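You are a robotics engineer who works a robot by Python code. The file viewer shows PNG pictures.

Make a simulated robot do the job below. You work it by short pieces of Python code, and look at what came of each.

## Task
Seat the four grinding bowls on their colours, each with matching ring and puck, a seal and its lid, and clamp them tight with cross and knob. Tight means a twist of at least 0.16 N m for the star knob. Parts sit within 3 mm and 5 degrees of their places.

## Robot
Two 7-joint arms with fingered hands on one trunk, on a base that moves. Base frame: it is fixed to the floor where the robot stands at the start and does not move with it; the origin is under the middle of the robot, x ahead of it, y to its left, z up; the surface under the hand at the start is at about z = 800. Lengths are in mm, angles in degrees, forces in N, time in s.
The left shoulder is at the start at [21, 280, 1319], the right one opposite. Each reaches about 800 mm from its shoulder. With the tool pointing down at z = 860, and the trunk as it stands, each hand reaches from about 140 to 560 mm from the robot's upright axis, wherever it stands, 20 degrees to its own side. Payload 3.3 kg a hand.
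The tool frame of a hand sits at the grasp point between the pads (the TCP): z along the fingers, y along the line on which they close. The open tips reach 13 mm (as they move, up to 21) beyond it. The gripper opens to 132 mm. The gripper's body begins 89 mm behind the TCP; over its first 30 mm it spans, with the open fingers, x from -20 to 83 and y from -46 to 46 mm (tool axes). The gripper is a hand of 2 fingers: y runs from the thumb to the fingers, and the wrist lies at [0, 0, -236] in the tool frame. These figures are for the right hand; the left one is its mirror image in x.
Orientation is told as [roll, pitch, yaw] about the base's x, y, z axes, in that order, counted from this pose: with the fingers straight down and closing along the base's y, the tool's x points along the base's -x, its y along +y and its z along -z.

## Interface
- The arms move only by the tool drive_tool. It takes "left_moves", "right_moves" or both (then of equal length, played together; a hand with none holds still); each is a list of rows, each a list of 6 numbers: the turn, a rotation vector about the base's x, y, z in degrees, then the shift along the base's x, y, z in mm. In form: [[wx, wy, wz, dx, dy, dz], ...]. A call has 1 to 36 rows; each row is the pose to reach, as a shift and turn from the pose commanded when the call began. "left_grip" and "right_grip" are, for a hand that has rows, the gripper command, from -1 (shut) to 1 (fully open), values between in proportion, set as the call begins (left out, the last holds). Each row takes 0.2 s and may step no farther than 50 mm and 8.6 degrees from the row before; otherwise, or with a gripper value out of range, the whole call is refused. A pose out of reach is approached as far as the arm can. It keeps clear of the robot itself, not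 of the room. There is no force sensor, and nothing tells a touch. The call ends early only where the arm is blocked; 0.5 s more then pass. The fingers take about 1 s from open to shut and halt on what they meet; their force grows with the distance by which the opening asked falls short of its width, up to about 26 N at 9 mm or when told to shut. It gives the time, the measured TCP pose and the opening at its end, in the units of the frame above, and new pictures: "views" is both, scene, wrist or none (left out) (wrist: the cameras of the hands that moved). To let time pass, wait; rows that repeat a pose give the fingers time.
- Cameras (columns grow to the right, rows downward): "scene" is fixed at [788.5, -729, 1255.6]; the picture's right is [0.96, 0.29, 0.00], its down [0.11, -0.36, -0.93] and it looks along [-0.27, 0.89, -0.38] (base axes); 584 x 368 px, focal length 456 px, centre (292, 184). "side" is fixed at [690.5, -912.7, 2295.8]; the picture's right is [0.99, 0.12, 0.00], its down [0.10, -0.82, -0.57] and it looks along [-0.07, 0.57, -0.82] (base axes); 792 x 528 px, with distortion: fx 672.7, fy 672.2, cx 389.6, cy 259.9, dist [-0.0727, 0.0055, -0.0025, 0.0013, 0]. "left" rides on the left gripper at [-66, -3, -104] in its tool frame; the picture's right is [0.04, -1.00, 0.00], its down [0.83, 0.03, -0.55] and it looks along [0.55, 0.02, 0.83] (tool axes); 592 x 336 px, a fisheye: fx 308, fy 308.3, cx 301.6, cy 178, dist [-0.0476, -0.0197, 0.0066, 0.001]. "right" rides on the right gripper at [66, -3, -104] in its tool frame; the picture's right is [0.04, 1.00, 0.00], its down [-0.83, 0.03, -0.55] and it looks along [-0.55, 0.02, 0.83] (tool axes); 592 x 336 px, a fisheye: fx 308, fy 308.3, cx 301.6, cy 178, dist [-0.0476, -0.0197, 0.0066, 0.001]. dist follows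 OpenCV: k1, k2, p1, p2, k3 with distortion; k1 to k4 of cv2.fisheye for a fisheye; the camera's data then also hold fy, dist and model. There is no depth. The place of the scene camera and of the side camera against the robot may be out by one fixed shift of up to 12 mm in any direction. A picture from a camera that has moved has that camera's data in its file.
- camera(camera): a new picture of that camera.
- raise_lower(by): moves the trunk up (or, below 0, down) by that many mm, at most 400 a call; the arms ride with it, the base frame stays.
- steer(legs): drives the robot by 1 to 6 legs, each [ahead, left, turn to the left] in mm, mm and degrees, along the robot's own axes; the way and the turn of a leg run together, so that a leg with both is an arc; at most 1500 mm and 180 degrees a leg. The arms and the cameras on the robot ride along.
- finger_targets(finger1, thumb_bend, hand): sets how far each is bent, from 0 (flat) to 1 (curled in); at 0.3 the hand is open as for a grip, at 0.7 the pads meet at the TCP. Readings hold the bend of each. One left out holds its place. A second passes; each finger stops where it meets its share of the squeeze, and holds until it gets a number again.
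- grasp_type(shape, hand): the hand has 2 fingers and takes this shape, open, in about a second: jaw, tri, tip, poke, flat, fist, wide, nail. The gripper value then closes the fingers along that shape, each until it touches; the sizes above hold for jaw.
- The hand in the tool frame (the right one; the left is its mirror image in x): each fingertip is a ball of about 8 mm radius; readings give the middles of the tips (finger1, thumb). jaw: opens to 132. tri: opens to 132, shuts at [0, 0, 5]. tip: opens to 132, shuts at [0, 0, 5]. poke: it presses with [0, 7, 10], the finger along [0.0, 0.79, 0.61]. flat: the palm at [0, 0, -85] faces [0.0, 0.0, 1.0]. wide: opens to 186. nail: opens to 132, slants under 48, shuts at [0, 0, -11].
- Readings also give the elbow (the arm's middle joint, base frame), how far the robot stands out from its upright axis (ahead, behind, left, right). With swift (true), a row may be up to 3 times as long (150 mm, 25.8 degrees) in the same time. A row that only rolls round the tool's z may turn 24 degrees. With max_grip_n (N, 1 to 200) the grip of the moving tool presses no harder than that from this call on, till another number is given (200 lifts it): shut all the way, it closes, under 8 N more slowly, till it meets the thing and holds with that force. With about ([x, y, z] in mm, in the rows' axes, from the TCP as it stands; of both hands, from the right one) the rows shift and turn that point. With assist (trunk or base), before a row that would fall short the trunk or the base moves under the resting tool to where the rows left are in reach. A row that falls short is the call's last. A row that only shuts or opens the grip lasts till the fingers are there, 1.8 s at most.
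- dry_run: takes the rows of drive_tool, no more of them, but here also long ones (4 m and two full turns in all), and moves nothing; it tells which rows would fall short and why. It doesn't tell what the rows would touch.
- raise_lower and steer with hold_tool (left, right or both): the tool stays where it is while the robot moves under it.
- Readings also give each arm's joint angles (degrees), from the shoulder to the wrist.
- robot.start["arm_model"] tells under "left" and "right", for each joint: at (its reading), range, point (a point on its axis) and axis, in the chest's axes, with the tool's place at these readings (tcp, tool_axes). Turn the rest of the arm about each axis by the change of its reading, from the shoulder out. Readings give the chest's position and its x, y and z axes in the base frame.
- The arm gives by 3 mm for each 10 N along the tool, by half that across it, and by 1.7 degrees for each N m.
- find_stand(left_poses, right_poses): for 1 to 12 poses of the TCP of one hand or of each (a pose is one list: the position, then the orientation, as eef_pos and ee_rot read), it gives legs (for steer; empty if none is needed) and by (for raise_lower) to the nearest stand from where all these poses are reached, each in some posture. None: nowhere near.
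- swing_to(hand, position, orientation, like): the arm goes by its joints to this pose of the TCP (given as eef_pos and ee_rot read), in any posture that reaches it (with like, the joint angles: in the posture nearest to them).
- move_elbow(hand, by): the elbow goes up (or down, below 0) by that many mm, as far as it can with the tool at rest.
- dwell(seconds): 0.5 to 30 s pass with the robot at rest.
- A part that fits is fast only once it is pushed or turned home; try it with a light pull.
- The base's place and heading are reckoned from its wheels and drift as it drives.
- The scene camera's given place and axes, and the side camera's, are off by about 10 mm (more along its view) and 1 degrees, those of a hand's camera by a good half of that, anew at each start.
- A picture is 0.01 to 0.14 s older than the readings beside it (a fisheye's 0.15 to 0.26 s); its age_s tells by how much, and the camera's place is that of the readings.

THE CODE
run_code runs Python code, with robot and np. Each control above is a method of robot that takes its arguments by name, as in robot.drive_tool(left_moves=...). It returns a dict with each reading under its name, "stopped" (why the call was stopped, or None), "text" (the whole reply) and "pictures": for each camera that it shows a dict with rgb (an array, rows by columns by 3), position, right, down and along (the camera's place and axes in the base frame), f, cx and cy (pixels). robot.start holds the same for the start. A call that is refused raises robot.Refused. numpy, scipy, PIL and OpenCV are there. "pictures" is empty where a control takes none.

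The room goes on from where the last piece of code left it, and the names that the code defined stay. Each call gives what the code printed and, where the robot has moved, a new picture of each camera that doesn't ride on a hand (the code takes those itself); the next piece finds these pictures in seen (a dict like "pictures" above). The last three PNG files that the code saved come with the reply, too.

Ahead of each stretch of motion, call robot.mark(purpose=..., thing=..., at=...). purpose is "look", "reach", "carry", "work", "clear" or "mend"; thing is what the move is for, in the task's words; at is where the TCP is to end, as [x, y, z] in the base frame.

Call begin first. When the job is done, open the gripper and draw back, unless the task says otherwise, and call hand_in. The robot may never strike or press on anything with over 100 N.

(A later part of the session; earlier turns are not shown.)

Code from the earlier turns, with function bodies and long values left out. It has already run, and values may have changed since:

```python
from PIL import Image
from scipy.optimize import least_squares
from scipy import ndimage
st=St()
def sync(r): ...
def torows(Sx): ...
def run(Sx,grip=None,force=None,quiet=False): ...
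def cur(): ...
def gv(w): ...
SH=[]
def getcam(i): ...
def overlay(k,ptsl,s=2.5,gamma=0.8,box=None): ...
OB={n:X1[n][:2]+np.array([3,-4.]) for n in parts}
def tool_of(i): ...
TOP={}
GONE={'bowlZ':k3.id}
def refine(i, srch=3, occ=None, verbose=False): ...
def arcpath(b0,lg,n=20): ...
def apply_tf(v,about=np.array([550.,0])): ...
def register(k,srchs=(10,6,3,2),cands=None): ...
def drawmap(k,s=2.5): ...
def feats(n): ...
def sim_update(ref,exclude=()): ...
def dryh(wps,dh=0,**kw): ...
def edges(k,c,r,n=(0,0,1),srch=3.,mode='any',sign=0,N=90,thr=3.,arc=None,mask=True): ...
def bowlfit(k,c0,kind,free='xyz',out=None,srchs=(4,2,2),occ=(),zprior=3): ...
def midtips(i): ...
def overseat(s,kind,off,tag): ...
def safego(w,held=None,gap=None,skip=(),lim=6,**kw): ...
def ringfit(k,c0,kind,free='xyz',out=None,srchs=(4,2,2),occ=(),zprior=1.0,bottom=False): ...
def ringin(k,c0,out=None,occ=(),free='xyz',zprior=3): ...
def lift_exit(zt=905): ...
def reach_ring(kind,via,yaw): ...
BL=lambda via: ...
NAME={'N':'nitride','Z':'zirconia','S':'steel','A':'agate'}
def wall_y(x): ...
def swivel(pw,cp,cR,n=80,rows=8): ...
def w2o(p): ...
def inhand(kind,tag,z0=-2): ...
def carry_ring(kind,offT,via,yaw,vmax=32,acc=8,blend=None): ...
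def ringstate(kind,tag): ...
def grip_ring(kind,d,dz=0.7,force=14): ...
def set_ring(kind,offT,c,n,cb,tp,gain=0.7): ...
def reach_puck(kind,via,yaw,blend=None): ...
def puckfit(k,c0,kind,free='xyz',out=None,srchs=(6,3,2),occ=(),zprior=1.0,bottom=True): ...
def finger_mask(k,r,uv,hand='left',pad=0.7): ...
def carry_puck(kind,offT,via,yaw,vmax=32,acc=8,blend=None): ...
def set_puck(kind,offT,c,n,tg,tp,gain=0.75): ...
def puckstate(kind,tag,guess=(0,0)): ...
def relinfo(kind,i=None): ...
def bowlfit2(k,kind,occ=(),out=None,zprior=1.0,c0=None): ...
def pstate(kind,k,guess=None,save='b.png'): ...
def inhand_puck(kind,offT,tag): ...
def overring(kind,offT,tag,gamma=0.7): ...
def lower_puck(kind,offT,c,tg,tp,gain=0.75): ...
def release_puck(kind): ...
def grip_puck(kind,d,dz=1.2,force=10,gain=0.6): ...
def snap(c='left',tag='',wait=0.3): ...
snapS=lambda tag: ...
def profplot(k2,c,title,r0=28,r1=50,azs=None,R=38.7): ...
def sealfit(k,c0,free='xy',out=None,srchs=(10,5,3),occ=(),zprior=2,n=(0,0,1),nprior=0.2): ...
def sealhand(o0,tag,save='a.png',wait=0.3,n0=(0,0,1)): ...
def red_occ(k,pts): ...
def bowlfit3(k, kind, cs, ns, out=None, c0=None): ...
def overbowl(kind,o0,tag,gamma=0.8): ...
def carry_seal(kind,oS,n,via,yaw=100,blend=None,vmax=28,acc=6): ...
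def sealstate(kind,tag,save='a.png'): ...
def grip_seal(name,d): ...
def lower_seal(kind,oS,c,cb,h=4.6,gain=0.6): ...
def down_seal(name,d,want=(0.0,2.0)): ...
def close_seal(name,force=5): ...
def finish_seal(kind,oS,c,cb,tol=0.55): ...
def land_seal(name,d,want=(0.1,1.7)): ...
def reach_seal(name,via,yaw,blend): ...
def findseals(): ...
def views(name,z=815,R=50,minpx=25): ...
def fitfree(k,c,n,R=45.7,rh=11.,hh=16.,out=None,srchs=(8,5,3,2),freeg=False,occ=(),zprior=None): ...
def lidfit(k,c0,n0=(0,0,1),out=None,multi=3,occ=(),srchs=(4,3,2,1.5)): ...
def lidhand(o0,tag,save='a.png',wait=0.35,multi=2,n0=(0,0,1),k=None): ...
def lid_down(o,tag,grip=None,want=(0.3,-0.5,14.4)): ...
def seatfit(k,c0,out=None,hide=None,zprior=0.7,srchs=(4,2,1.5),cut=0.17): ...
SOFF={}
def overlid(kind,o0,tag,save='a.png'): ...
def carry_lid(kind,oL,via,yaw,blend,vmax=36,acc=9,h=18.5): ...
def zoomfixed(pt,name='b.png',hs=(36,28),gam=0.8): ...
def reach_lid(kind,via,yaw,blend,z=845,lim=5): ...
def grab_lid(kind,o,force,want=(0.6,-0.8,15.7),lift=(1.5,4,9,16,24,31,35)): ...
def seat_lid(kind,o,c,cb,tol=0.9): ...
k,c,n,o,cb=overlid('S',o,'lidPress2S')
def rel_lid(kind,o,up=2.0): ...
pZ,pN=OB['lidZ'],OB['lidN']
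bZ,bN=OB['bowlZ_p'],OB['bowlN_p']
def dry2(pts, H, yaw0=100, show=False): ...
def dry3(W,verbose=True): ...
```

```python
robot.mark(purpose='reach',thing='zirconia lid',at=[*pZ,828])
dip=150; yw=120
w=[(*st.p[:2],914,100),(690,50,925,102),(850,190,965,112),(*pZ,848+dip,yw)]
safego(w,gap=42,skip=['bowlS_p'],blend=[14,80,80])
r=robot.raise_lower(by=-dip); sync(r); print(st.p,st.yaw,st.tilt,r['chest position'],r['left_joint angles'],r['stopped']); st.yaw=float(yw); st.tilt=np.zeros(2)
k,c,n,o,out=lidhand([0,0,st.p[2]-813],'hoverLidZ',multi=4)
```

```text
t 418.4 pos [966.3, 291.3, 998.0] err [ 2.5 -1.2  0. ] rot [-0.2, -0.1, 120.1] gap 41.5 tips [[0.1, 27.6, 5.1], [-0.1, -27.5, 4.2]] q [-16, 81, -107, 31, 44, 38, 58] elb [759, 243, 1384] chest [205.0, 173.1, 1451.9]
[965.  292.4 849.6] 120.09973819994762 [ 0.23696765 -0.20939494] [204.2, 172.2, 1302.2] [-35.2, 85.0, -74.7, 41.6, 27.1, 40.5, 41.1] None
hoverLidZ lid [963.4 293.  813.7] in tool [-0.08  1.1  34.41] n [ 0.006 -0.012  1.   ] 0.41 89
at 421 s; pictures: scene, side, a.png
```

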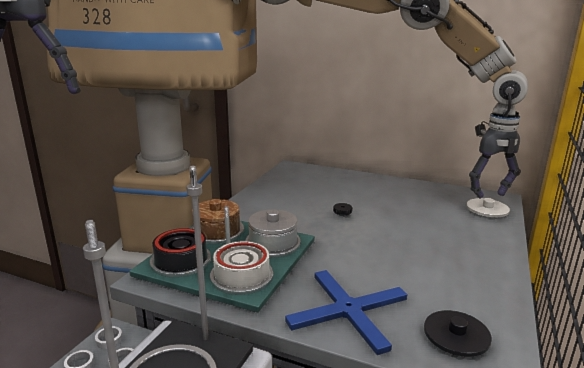

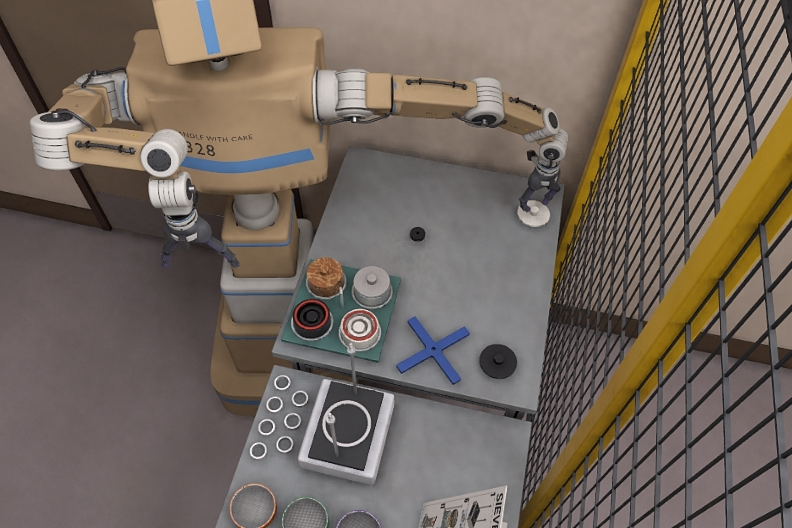

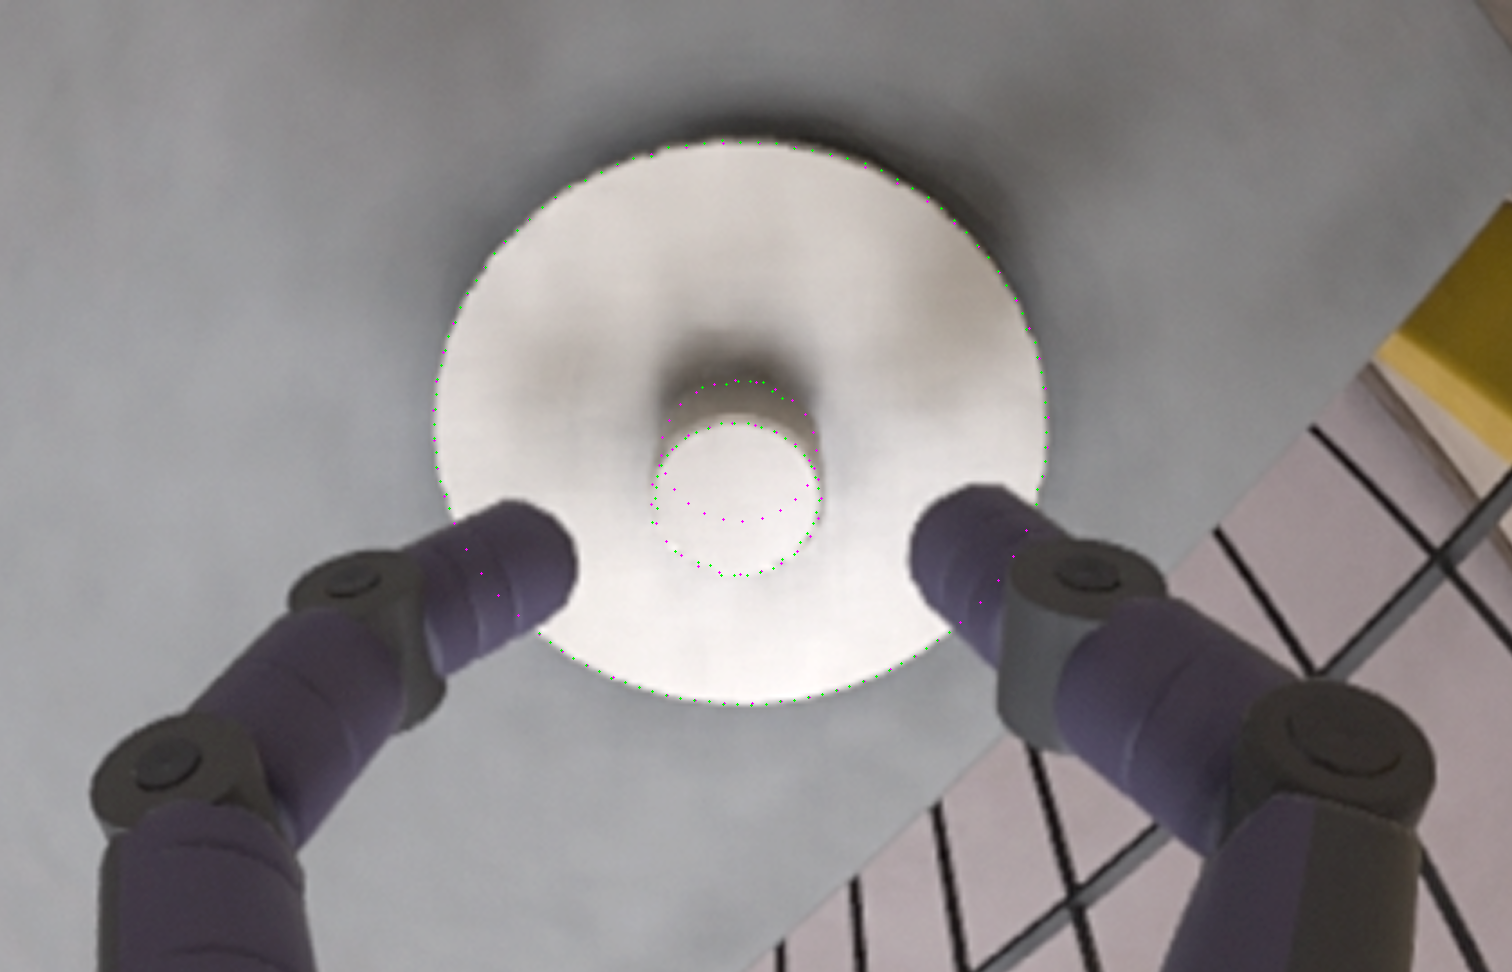

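```python
oL,nL=grab_lid('Z',o,18,lift=(1.5,4,8,13))
print(st.r['left_joint angles'])
```

```text
t 422.7 pos [961.0, 293.5, 828.6] err [-2.4  1.4 -2.3] rot [-0.2, -0.1, 120.3] gap 41.5 tips [[0.1, 27.6, 5.1], [-0.1, -27.5, 4.2]] q [-30, 82, -75, 39, 21, 41, 36] elb [759, 242, 1241] chest [204.2, 172.2, 1302.2]
atLidZ lid [962.7 292.9 813.5] in tool [ 0.51 -0.81 15.3 ] n [-0.003  0.01   1.   ] 0.37 85
t 424.2 pos [960.8, 293.6, 828.4] err [-2.6  1.5 -2.5] rot [-0.1, 0.0, 120.1] gap 22.5 tips [[-0.4, 14.1, 3.9], [-0.1, -19.6, 4.2]] q [-30, 82, -75, 39, 21, 41, 36] elb [759, 242, 1241] chest [204.2, 172.1, 1302.1]
gripLidZ lid [964.5 293.  813.1] in tool [ 1.63 -2.51 15.52] n [ 0.006 -0.006  1.   ] 0.3 80
t 425.6 pos [961.6, 291.7, 843.7] err [-1.8 -0.4 -0.2] rot [-0.1, 0.0, 120.1] gap 20.7 tips [[0.3, 13.8, 3.4], [-0.4, -18.5, 4.8]] q [-34, 85, -75, 43, 26, 40, 40] elb [764, 239, 1257] chest [205.8, 172.9, 1303.3]
liftLidZ lid [964.4 290.6 828.7] in tool [ 2.37 -2.09 15.58] n [ 0.    -0.018  1.   ] 0.4 78
[-34.2, 85.3, -74.9, 43.1, 25.6, 39.5, 39.7]
at 426 s; pictures: scene, side, a.png
```

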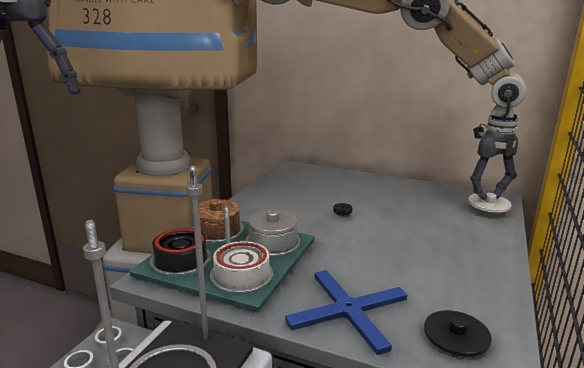

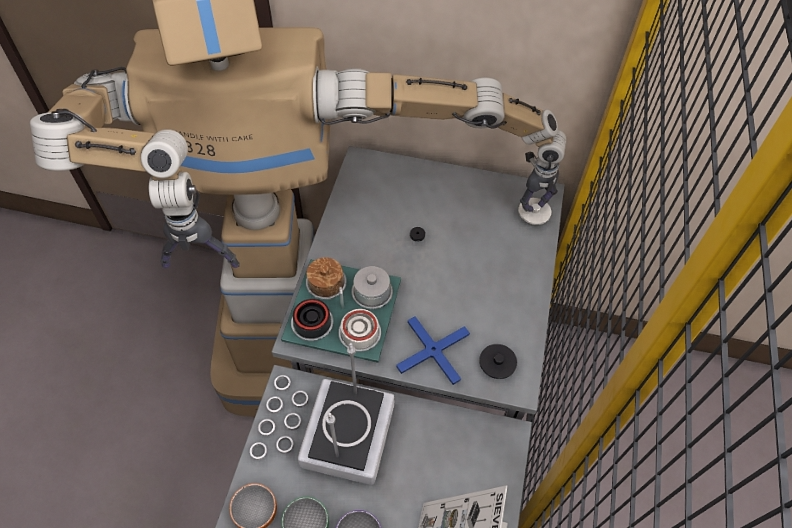

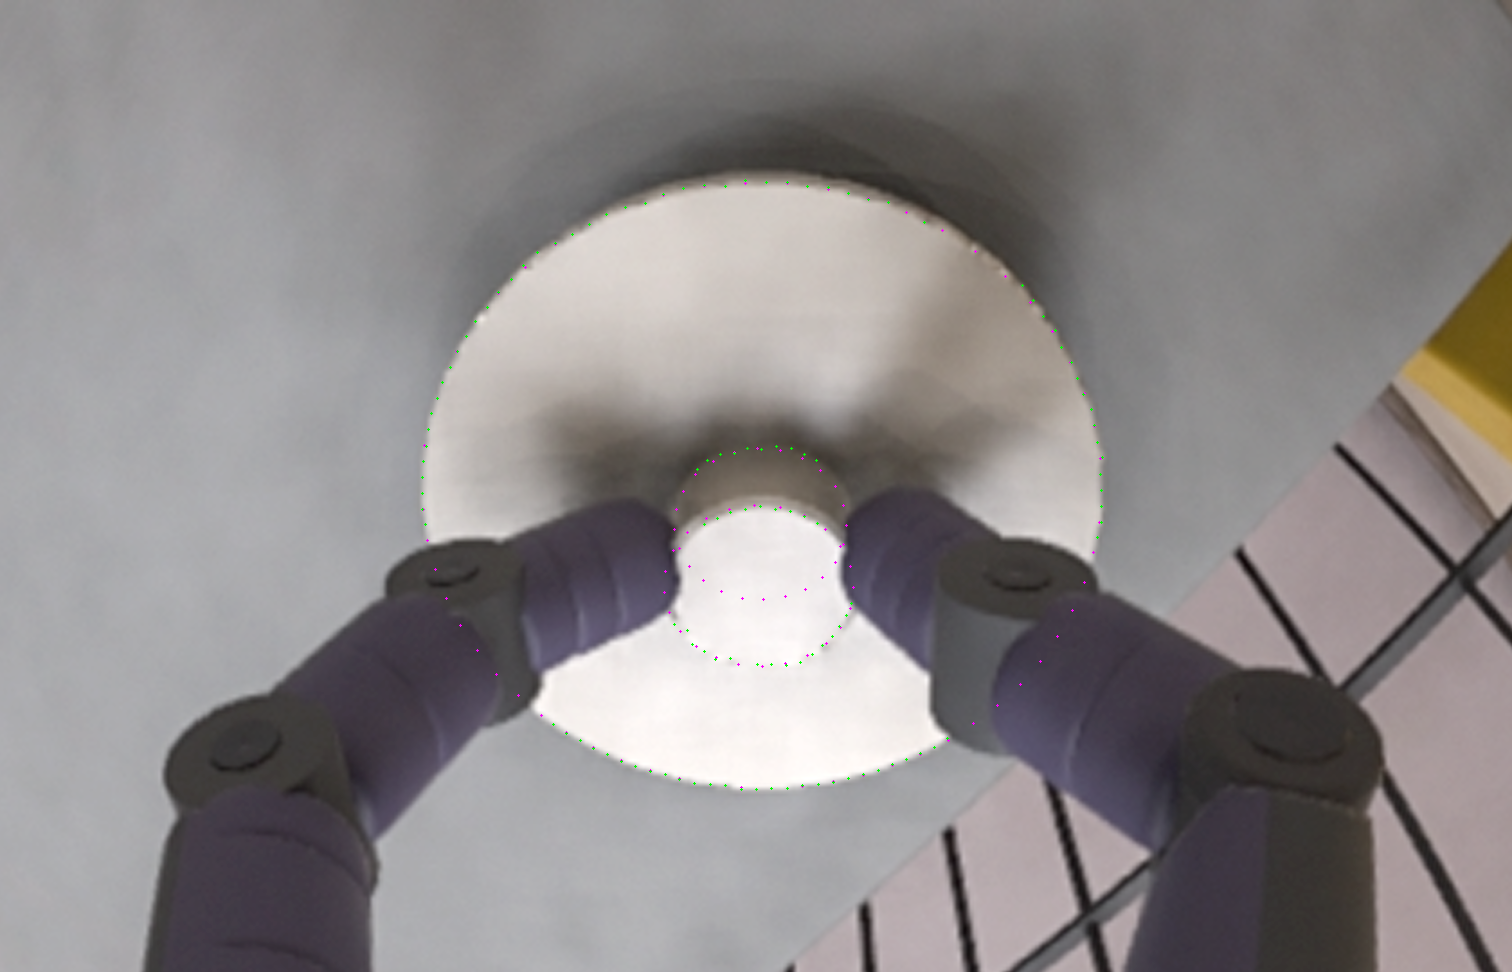

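```python
k,c,n,o,out=lidhand(oL,'lift2LidZ',wait=1.2); oL=o
up=140
W=[(930,262,925-up+20,118),(850,170,890-up,112),(750,0,897-up,104),(620,-132,902-up,100),(*bZ,902-up,100),(*bZ,878-up,100)]
print(dry3(W))
```

```text
lift2LidZ lid [964.4 290.6 828.7] in tool [ 2.36 -2.08 15.62] n [-0.001 -0.017  1.   ] 0.38 80
every row is in reach
at 426 s; pictures: scene, side, a.png
```

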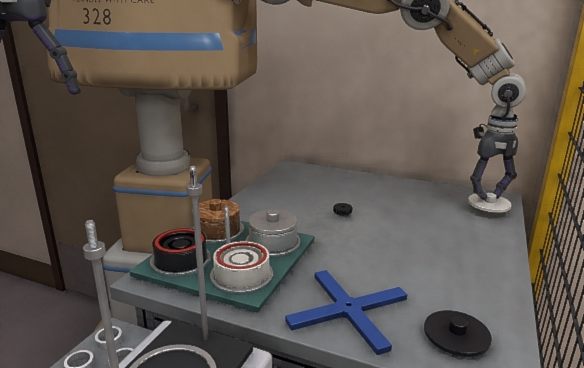

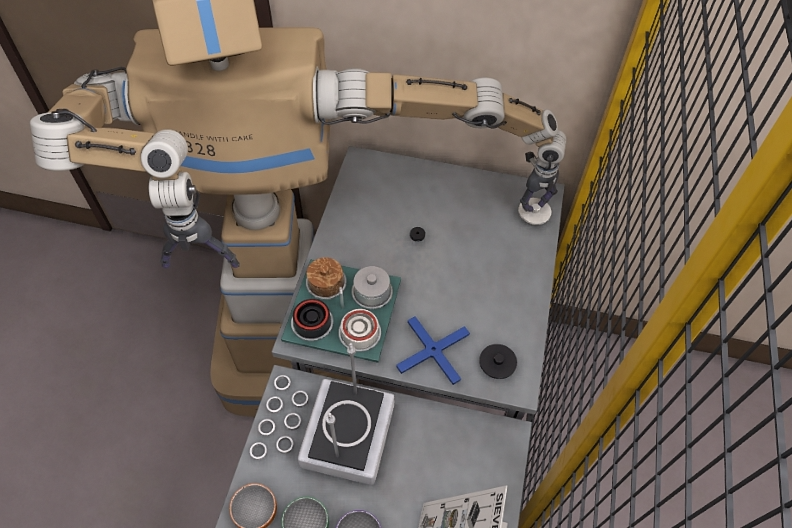

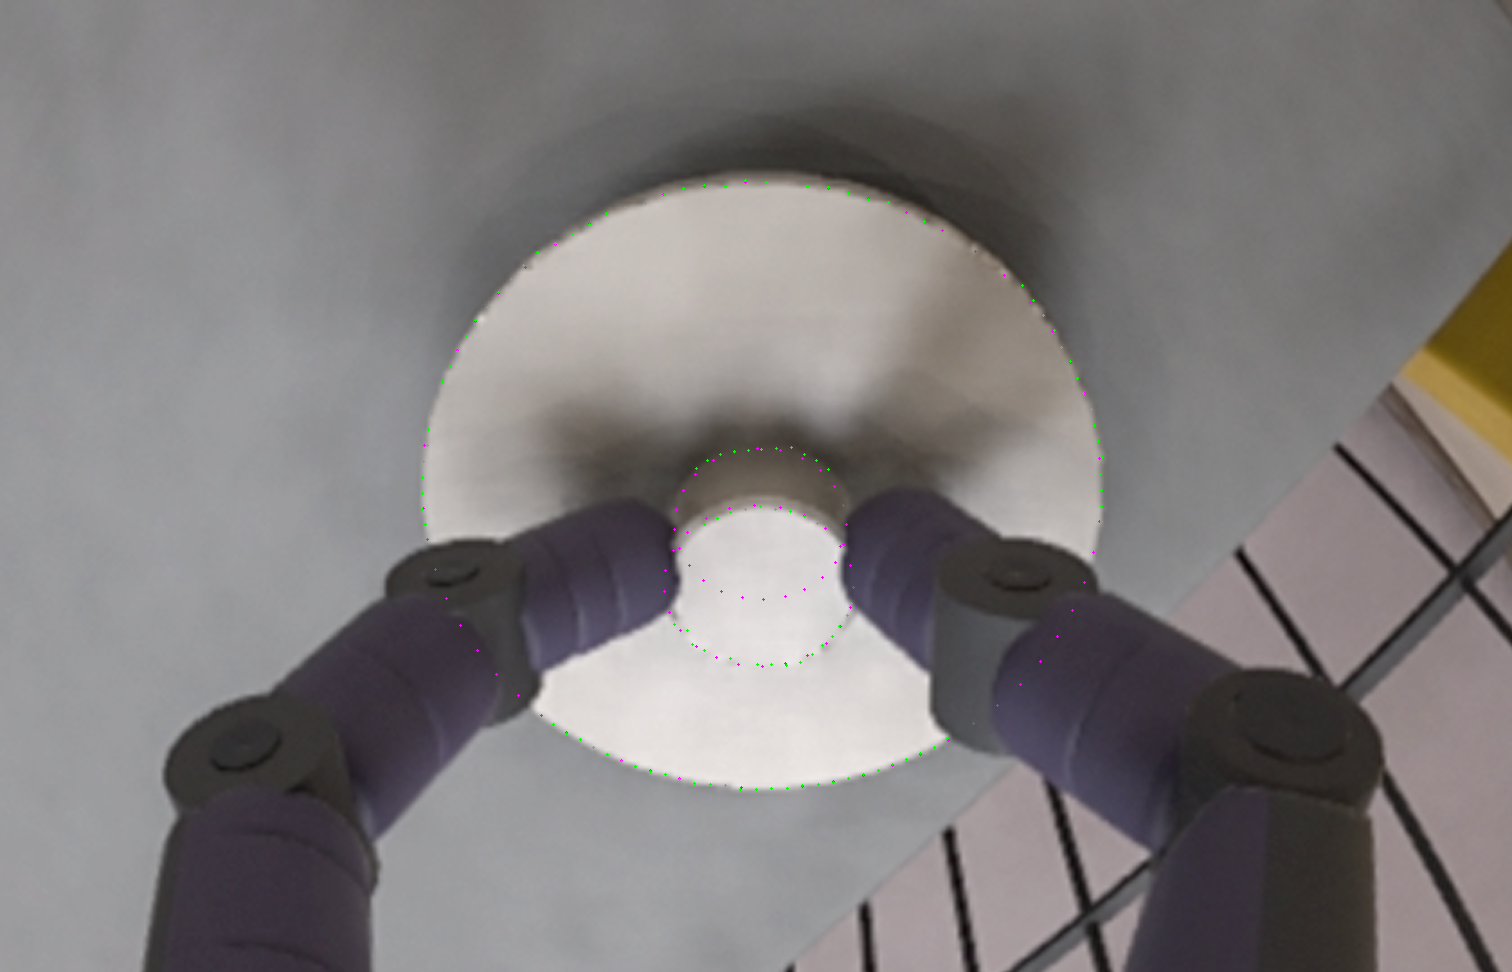

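```python
r=robot.raise_lower(by=130); sync(r); print(st.p,st.yaw,st.tilt,r['chest position'],r['left_joint angles'],r['left_finger_gap'],r['stopped']); st.yaw=120.; st.tilt=np.zeros(2)
if 17<r['left_finger_gap']<25:
    k,c,n,o,cb=carry_lid('Z',oL,[(925,258,935,118),(845,165,892,112),(750,0,897,104),(620,-134,902,100)],100,[40,60,80,50,12],vmax=32,acc=7,h=17.5); zoomfixed([*bZ,860])
```

```text
[961.9 292.1 971.7] 120.09999999999998 [ 0.05015107 -0.08651514] [206.2, 172.2, 1432.2] [-44.2, 85.4, -61.9, 44.3, 21.2, 40.0, 35.8] 19.2 None
t 433.2 pos [518.4, -134.9, 891.9] err [-0.1  1.9  0.2] rot [0.3, 0.2, 99.8] gap 0.0 tips [[0.0, 3.5, 4.1], [-0.2, -7.1, 3.7]] q [41, 34, -65, 78, -73, -36, 33] elb [642, 22, 1245] chest [202.8, 170.5, 1431.1]
lidOverZ lid [ 522.2 -135.9  879.2] in tool [ 1.   -4.48 12.62] n [-0.249 -0.193  0.949] 0.75 25
bowl [ 521.9 -139.1  858.6] 46 0.18 bowl-lid [ -0.32  -3.22 -20.59]
at 433 s; pictures: scene, side, a.png, b.png
```

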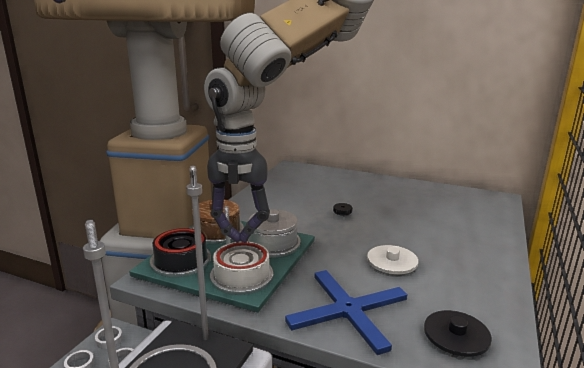

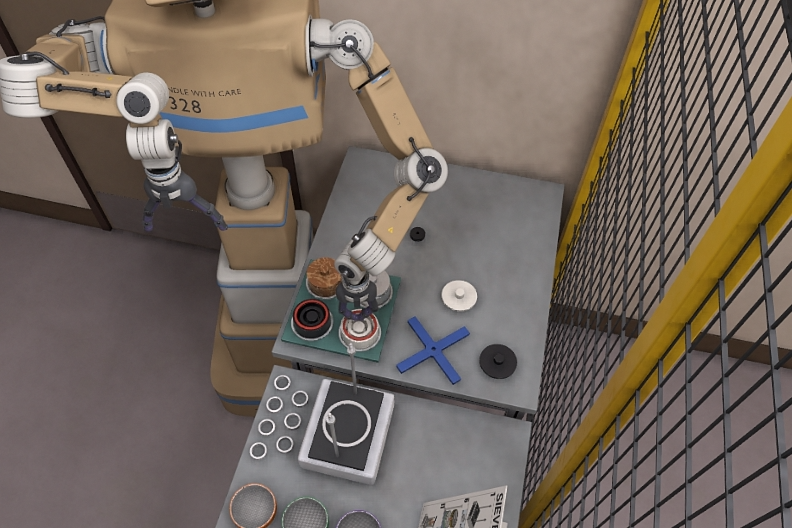

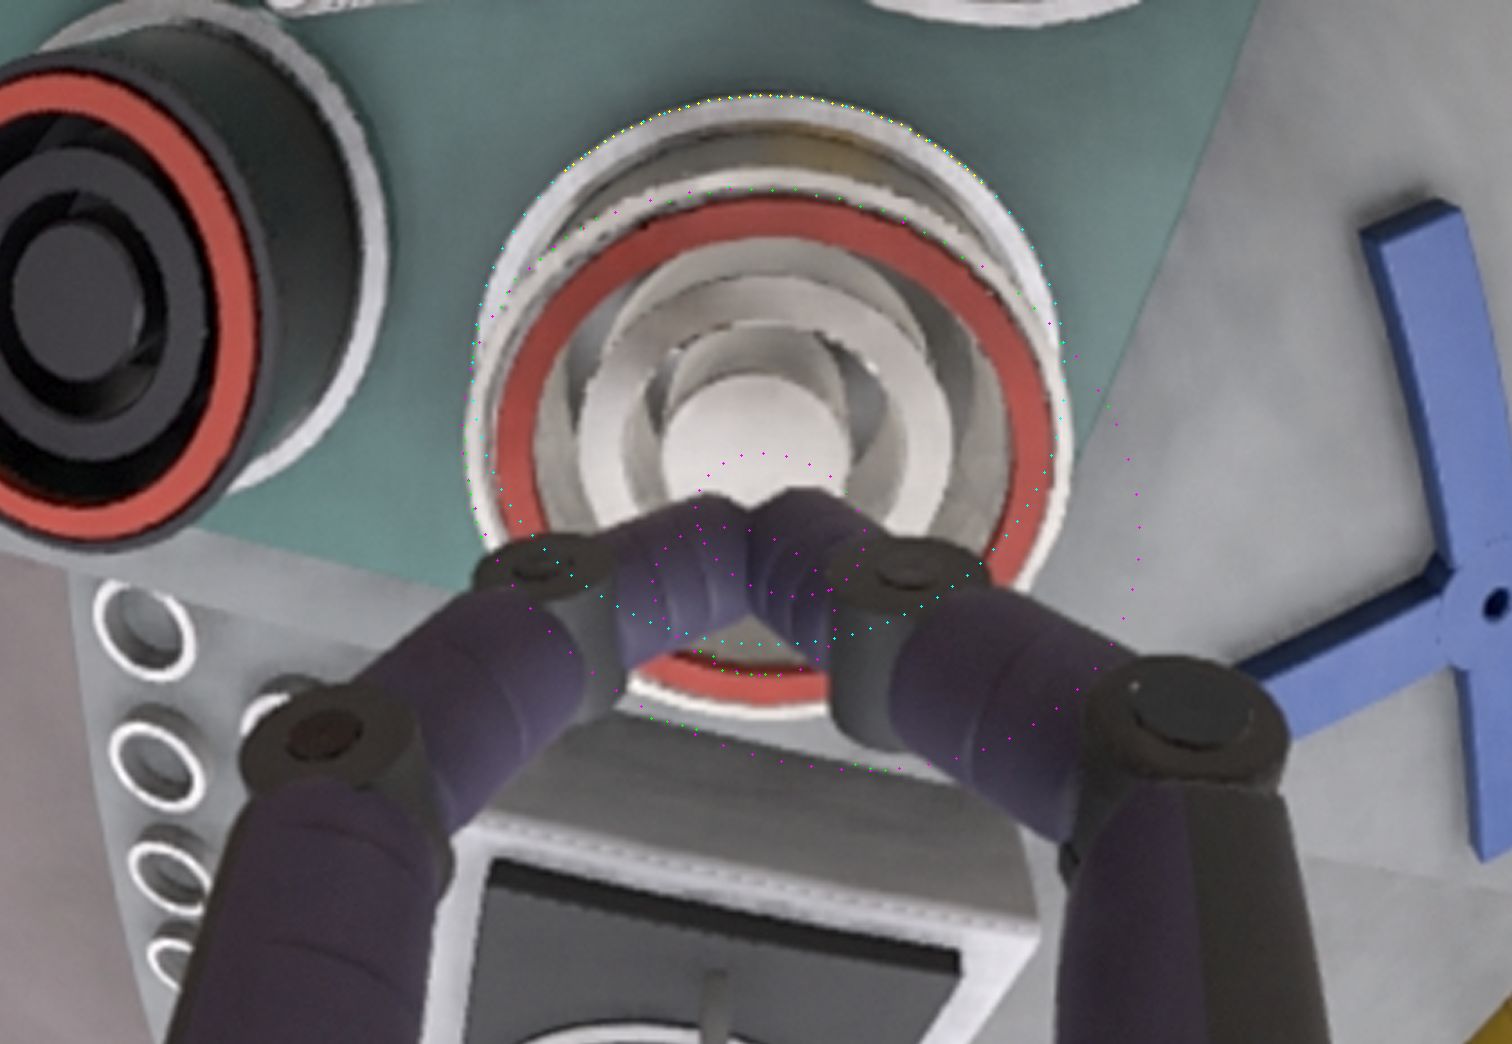

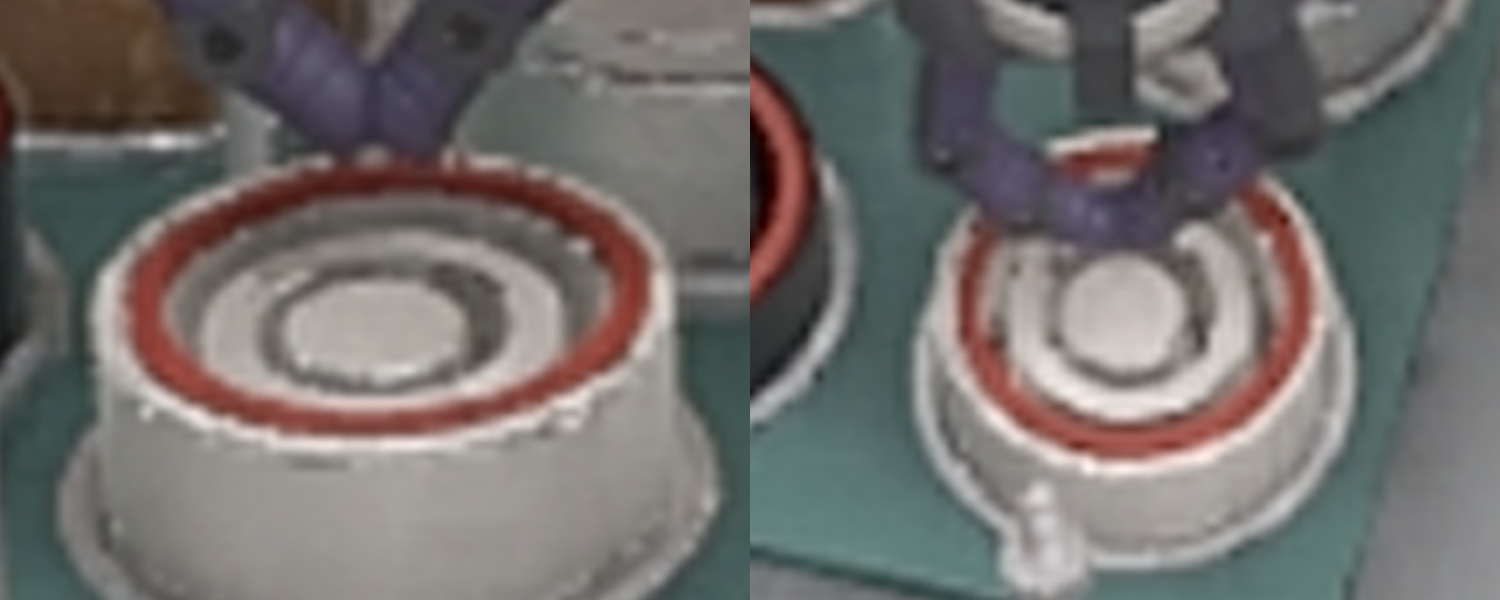

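```python
def tipfit(k,show=None):
    tp,tR=tool_of(k.id); r=SH[k.id]['r']; res=[]; g=k.rgb.astype(float).mean(2)
    for t,sg in zip(r['left_fingertips'],(1,-1)):
        c=tp+tR@np.array([0,t[1],5. if sg>0 else 4.5]); rad=8.
        for it in range(3):
            v=c-k.t; L=np.linalg.norm(v); v/=L; a=-sg*tR[:,1]; a=a-(a@v)*v; a/=np.linalg.norm(a); b=np.cross(v,a); b*=np.sign(b@tR[:,0])
            pts=[]
            for th in np.radians(np.arange(-50,91,5)):
                ss=np.arange(-3,3,0.05); P=c+(rad+ss)[:,None]*(np.cos(th)*a+np.sin(th)*b); uv=k.proj(P)
                pr=ndimage.map_coordinates(g,[uv[:,1]-0.5,uv[:,0]-0.5],order=1); gr=ndimage.gaussian_filter1d(pr,6,order=1); j=gr.argmax()
                if gr[j]>0.6: pts.append(uv[j])
            pts=np.array(pts); d=k.ray(pts); d/=np.linalg.norm(d,axis=1)[:,None]; zz=5. if sg>0 else 4.5
            o=least_squares(lambda x: np.linalg.norm(np.cross(d,tp+tR@np.r_[x[:2],zz]-k.t),axis=1)-x[2],np.r_[(tR.T@(c-tp))[:2],rad],loss='soft_l1',f_scale=0.2); c=tp+tR@np.r_[o.x[:2],zz]; rad=o.x[2]
        res.append(o.x.round(2).tolist())
        if show is not None: show.append((pts,(0,255,0)))
    return res
for tag in ('hoverLidS','atLidS','hoverLidZ','atLidZ','hoverLidA'):
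    i=[j for j,s in enumerate(SH) if s['tag']==tag][-1]; k=getcam(i); sh=[]
    try: print(tag,tipfit(k,sh),SH[i]['r']['left_fingertips'])
    except Exception as e: print(tag,e)
    if tag=='hoverLidZ': Image.fromarray(overlay(k,sh,s=7,box=(200,110,400,200))).save('a.png')
```

```text
hoverLidS [[1.0, 29.21, 8.37], [1.46, -32.06, 11.13]] [[0.3, 28.1, 4.9], [0.6, -29.5, 4.3]]
atLidS [[0.94, 29.43, 8.58], [1.48, -32.35, 11.38]] [[0.3, 28.1, 4.9], [0.6, -29.5, 4.3]]
hoverLidZ [[1.05, 29.0, 8.35], [1.61, -32.09, 11.32]] [[0.1, 27.6, 5.1], [-0.1, -27.5, 4.2]]
atLidZ [[0.97, 29.08, 8.47], [1.51, -32.31, 11.55]] [[0.1, 27.6, 5.1], [-0.1, -27.5, 4.2]]
hoverLidA [[1.09, 75.61, 12.21], [1.82, -74.08, 13.01]] [[0.5, 74.2, 5.7], [-1.0, -73.6, 5.7]]
at 433 s; pictures: a.png
```

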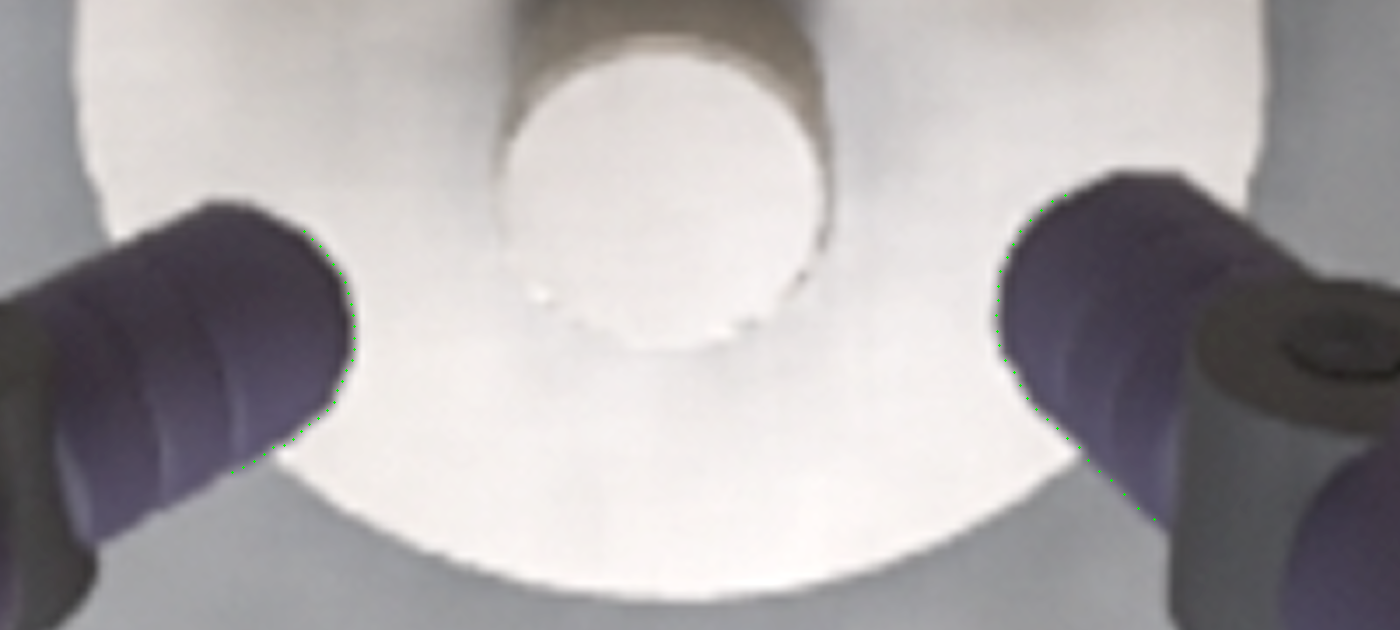

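```python
def tipfit(k,show=None):
    tp,tR=tool_of(k.id); r=SH[k.id]['r']; res=[]; g=k.rgb.astype(float).mean(2)
    for t,sg in zip(r['left_fingertips'],(1,-1)):
        c=tp+tR@np.array([0,t[1],5. if sg>0 else 4.5]); rad=8.
        for it in range(3):
            v=c-k.t; L=np.linalg.norm(v); v/=L; a=-sg*tR[:,1]; a=a-(a@v)*v; a/=np.linalg.norm(a); b=np.cross(v,a); b*=np.sign(b@tR[:,0])
            pts=[]
            for th in np.radians(np.arange(-50,41,5)):
                ss=np.arange(-3,3,0.05); P=c+(rad+ss)[:,None]*(np.cos(th)*a+np.sin(th)*b); uv=k.proj(P)
                pr=ndimage.map_coordinates(g,[uv[:,1]-0.5,uv[:,0]-0.5],order=1); gr=ndimage.gaussian_filter1d(pr,6,order=1); j=gr.argmax()
                if gr[j]>0.6: pts.append(uv[j])
            pts=np.array(pts); d=k.ray(pts); d/=np.linalg.norm(d,axis=1)[:,None]; zz=5. if sg>0 else 4.5
            o=least_squares(lambda x: np.linalg.norm(np.cross(d,tp+tR@np.r_[x[:2],zz]-k.t),axis=1)-x[2],np.r_[(tR.T@(c-tp))[:2],rad],loss='soft_l1',f_scale=0.2); c=tp+tR@np.r_[o.x[:2],zz]; rad=o.x[2]
        res.append(o.x.round(2).tolist())
    return res
for tag in ('hoverLidS','atLidS','hoverLidZ','atLidZ'):
    i=[j for j,s in enumerate(SH) if s['tag']==tag][-1]; print(tag,tipfit(getcam(i)))
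k=snap('side',tag='lidZ fallen',wait=0); d=k.ray(np.array([[459.5,294.5]]))[0]; P=k.t+(813-k.t[2])/d[2]*d
out=[]; c,n,e,sc=lidfit(k,P,out=out,multi=3); print(P,c,n,e,sc,w2o(c))
u=k.proj(c[None])[0]; Image.fromarray(overlay(k,out,s=12,box=(u[0]-30,u[1]-25,u[0]+30,u[1]+25))).save('a.png')
# reference: the black lid in the same picture
d=k.ray(np.array([[497.5,360.5]]))[0]; P=k.t+(813-k.t[2])/d[2]*d; c2,n2,e,sc=lidfit(k,P,multi=3); print(c2,n2,w2o(c2),OB['lidN'])
```

```text
hoverLidS [[1.0, 28.3, 7.6], [1.16, -28.97, 8.42]]
atLidS [[0.99, 28.54, 7.84], [1.15, -29.09, 8.53]]
hoverLidZ [[1.06, 28.26, 7.71], [1.32, -28.98, 8.61]]
atLidZ [[0.94, 28.4, 7.89], [1.26, -29.14, 8.78]]
[764.35459037  20.46059971 813.        ] [764.42193071  17.98973804 813.15490766] [ 0.00203846 -0.00735895  0.99997084] 0.11 168 [765.53441384  -0.22242094]
[ 870.29712767 -160.9835881   818.15859953] [-0.01073232 -0.04936199  0.99872329] [ 866.88001431 -182.90479907] [ 866.5 -180. ]
at 433 s; pictures: a.png
```

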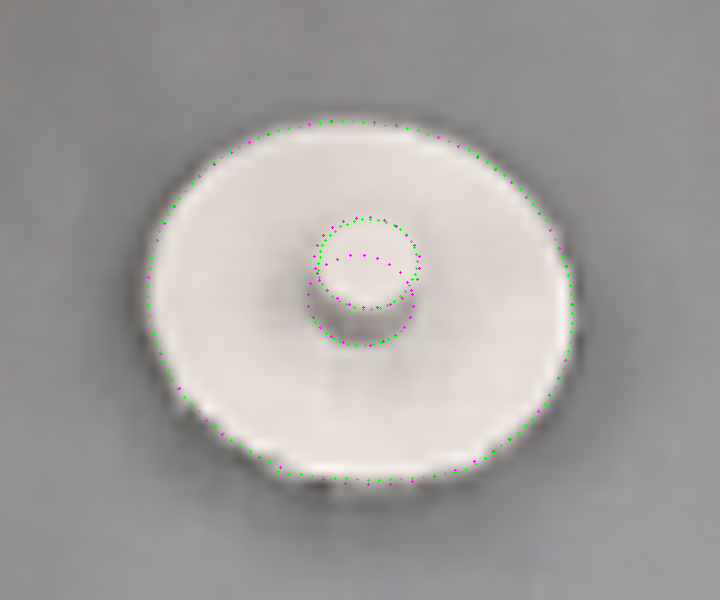

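```python
OB['lidZ']=np.array([765.5,0.5]); GONE.pop('lidZ',None); p=OB['lidZ']
robot.mark(purpose='mend',thing='zirconia lid',at=[*p,828])
safego([(600,-125,895,100),(720,-40,872,100),(*p,857,100),(*p,845,100)],gap=42,skip=['lidZ','bowlZ_p'],blend=[50,40,12],lim=5,grip=gv(38),force=200)
k,c,n,o,out=lidhand([0,0,33.5],'hoverLidZ2',multi=4)
```

```text
t 435.7 pos [766.2, 1.7, 845.3] err [0.7 1.2 0.3] rot [0.5, 0.2, 100.0] gap 36.8 tips [[0.1, 26.6, 4.6], [0.4, -26.7, 5.1]] q [22, 64, -63, 67, -45, -9, -4] elb [736, 144, 1298] chest [203.5, 171.2, 1432.4]
hoverLidZ2 lid [764.7   0.5 812.3] in tool [ 1.99  1.3  33.71] n [0.01  0.005 1.   ] 0.27 104
at 436 s; pictures: scene, side, a.png
```

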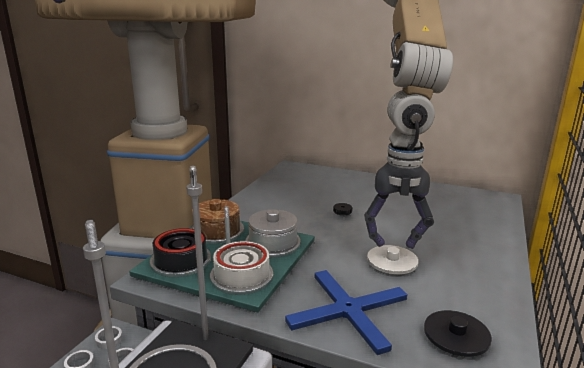

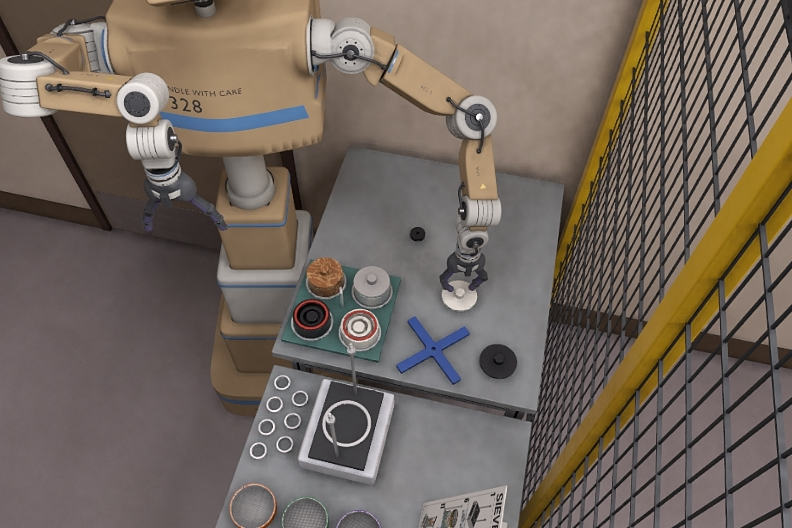

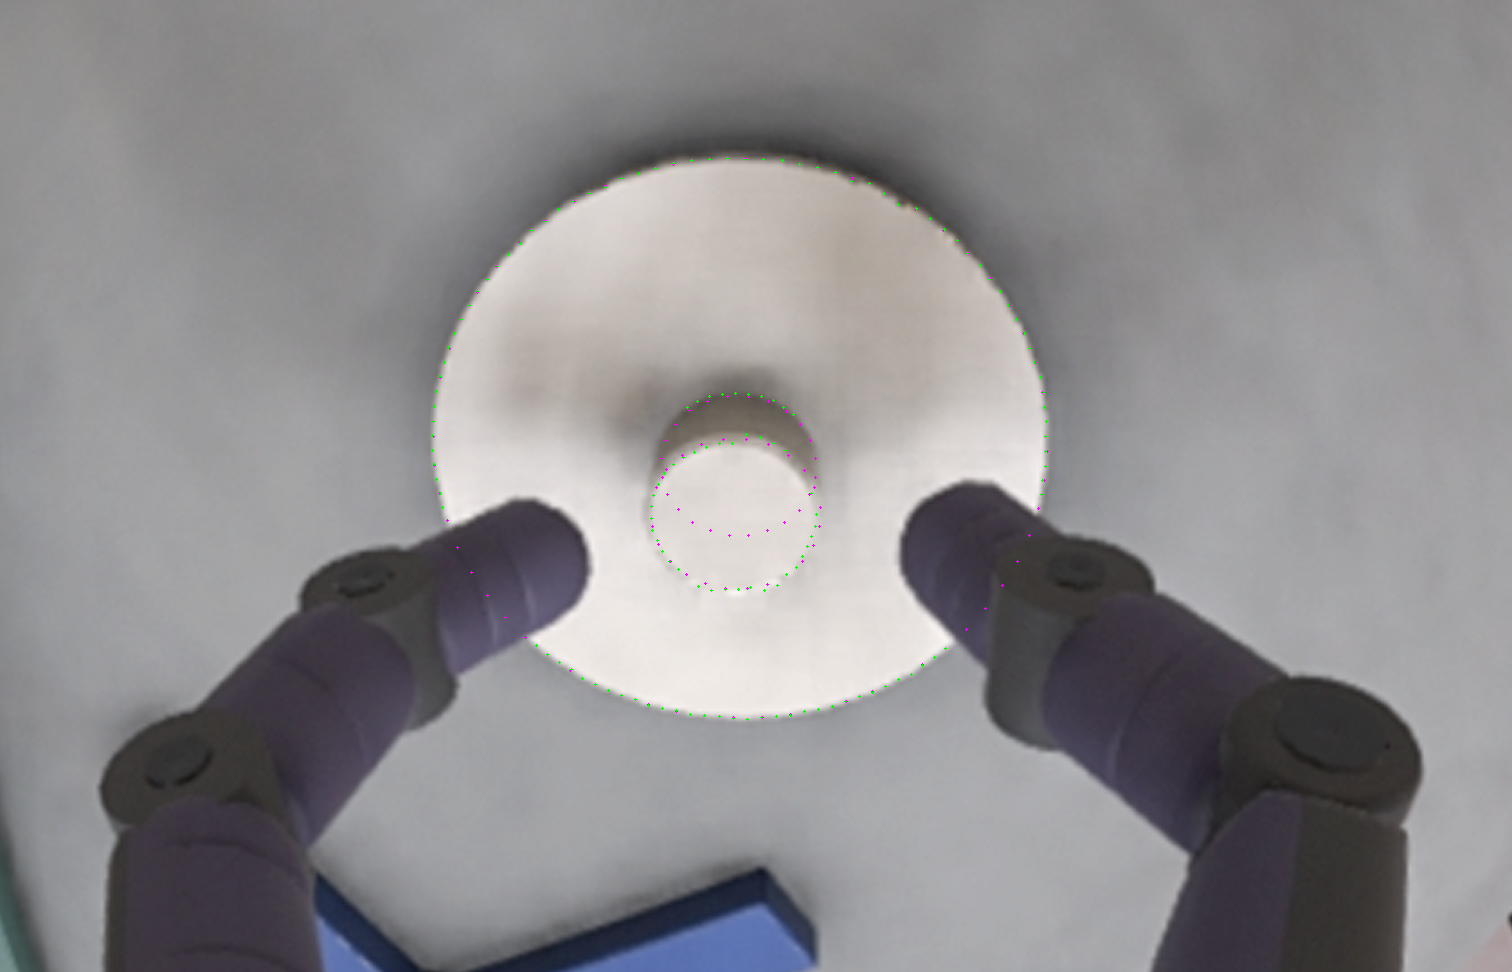

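```python
k,c,n,o,out=lid_down(o,'atLidZ2',want=(0.4,-0.3,15.2))
```

```text
t 436.8 pos [765.1, -1.3, 827.9] err [ 0.6 -0.3  1.4] rot [0.5, 0.3, 100.0] gap 36.8 tips [[0.1, 26.6, 4.6], [0.4, -26.7, 5.1]] q [22, 60, -64, 61, -44, -8, -6] elb [728, 136, 1284] chest [203.5, 171.2, 1432.4]
atLidZ2 lid [763.6  -1.1 813.8] in tool [-0.94  0.09 15.42] n [0.008 0.005 1.   ] 0.34 94
at 437 s; pictures: scene, side, a.png
```

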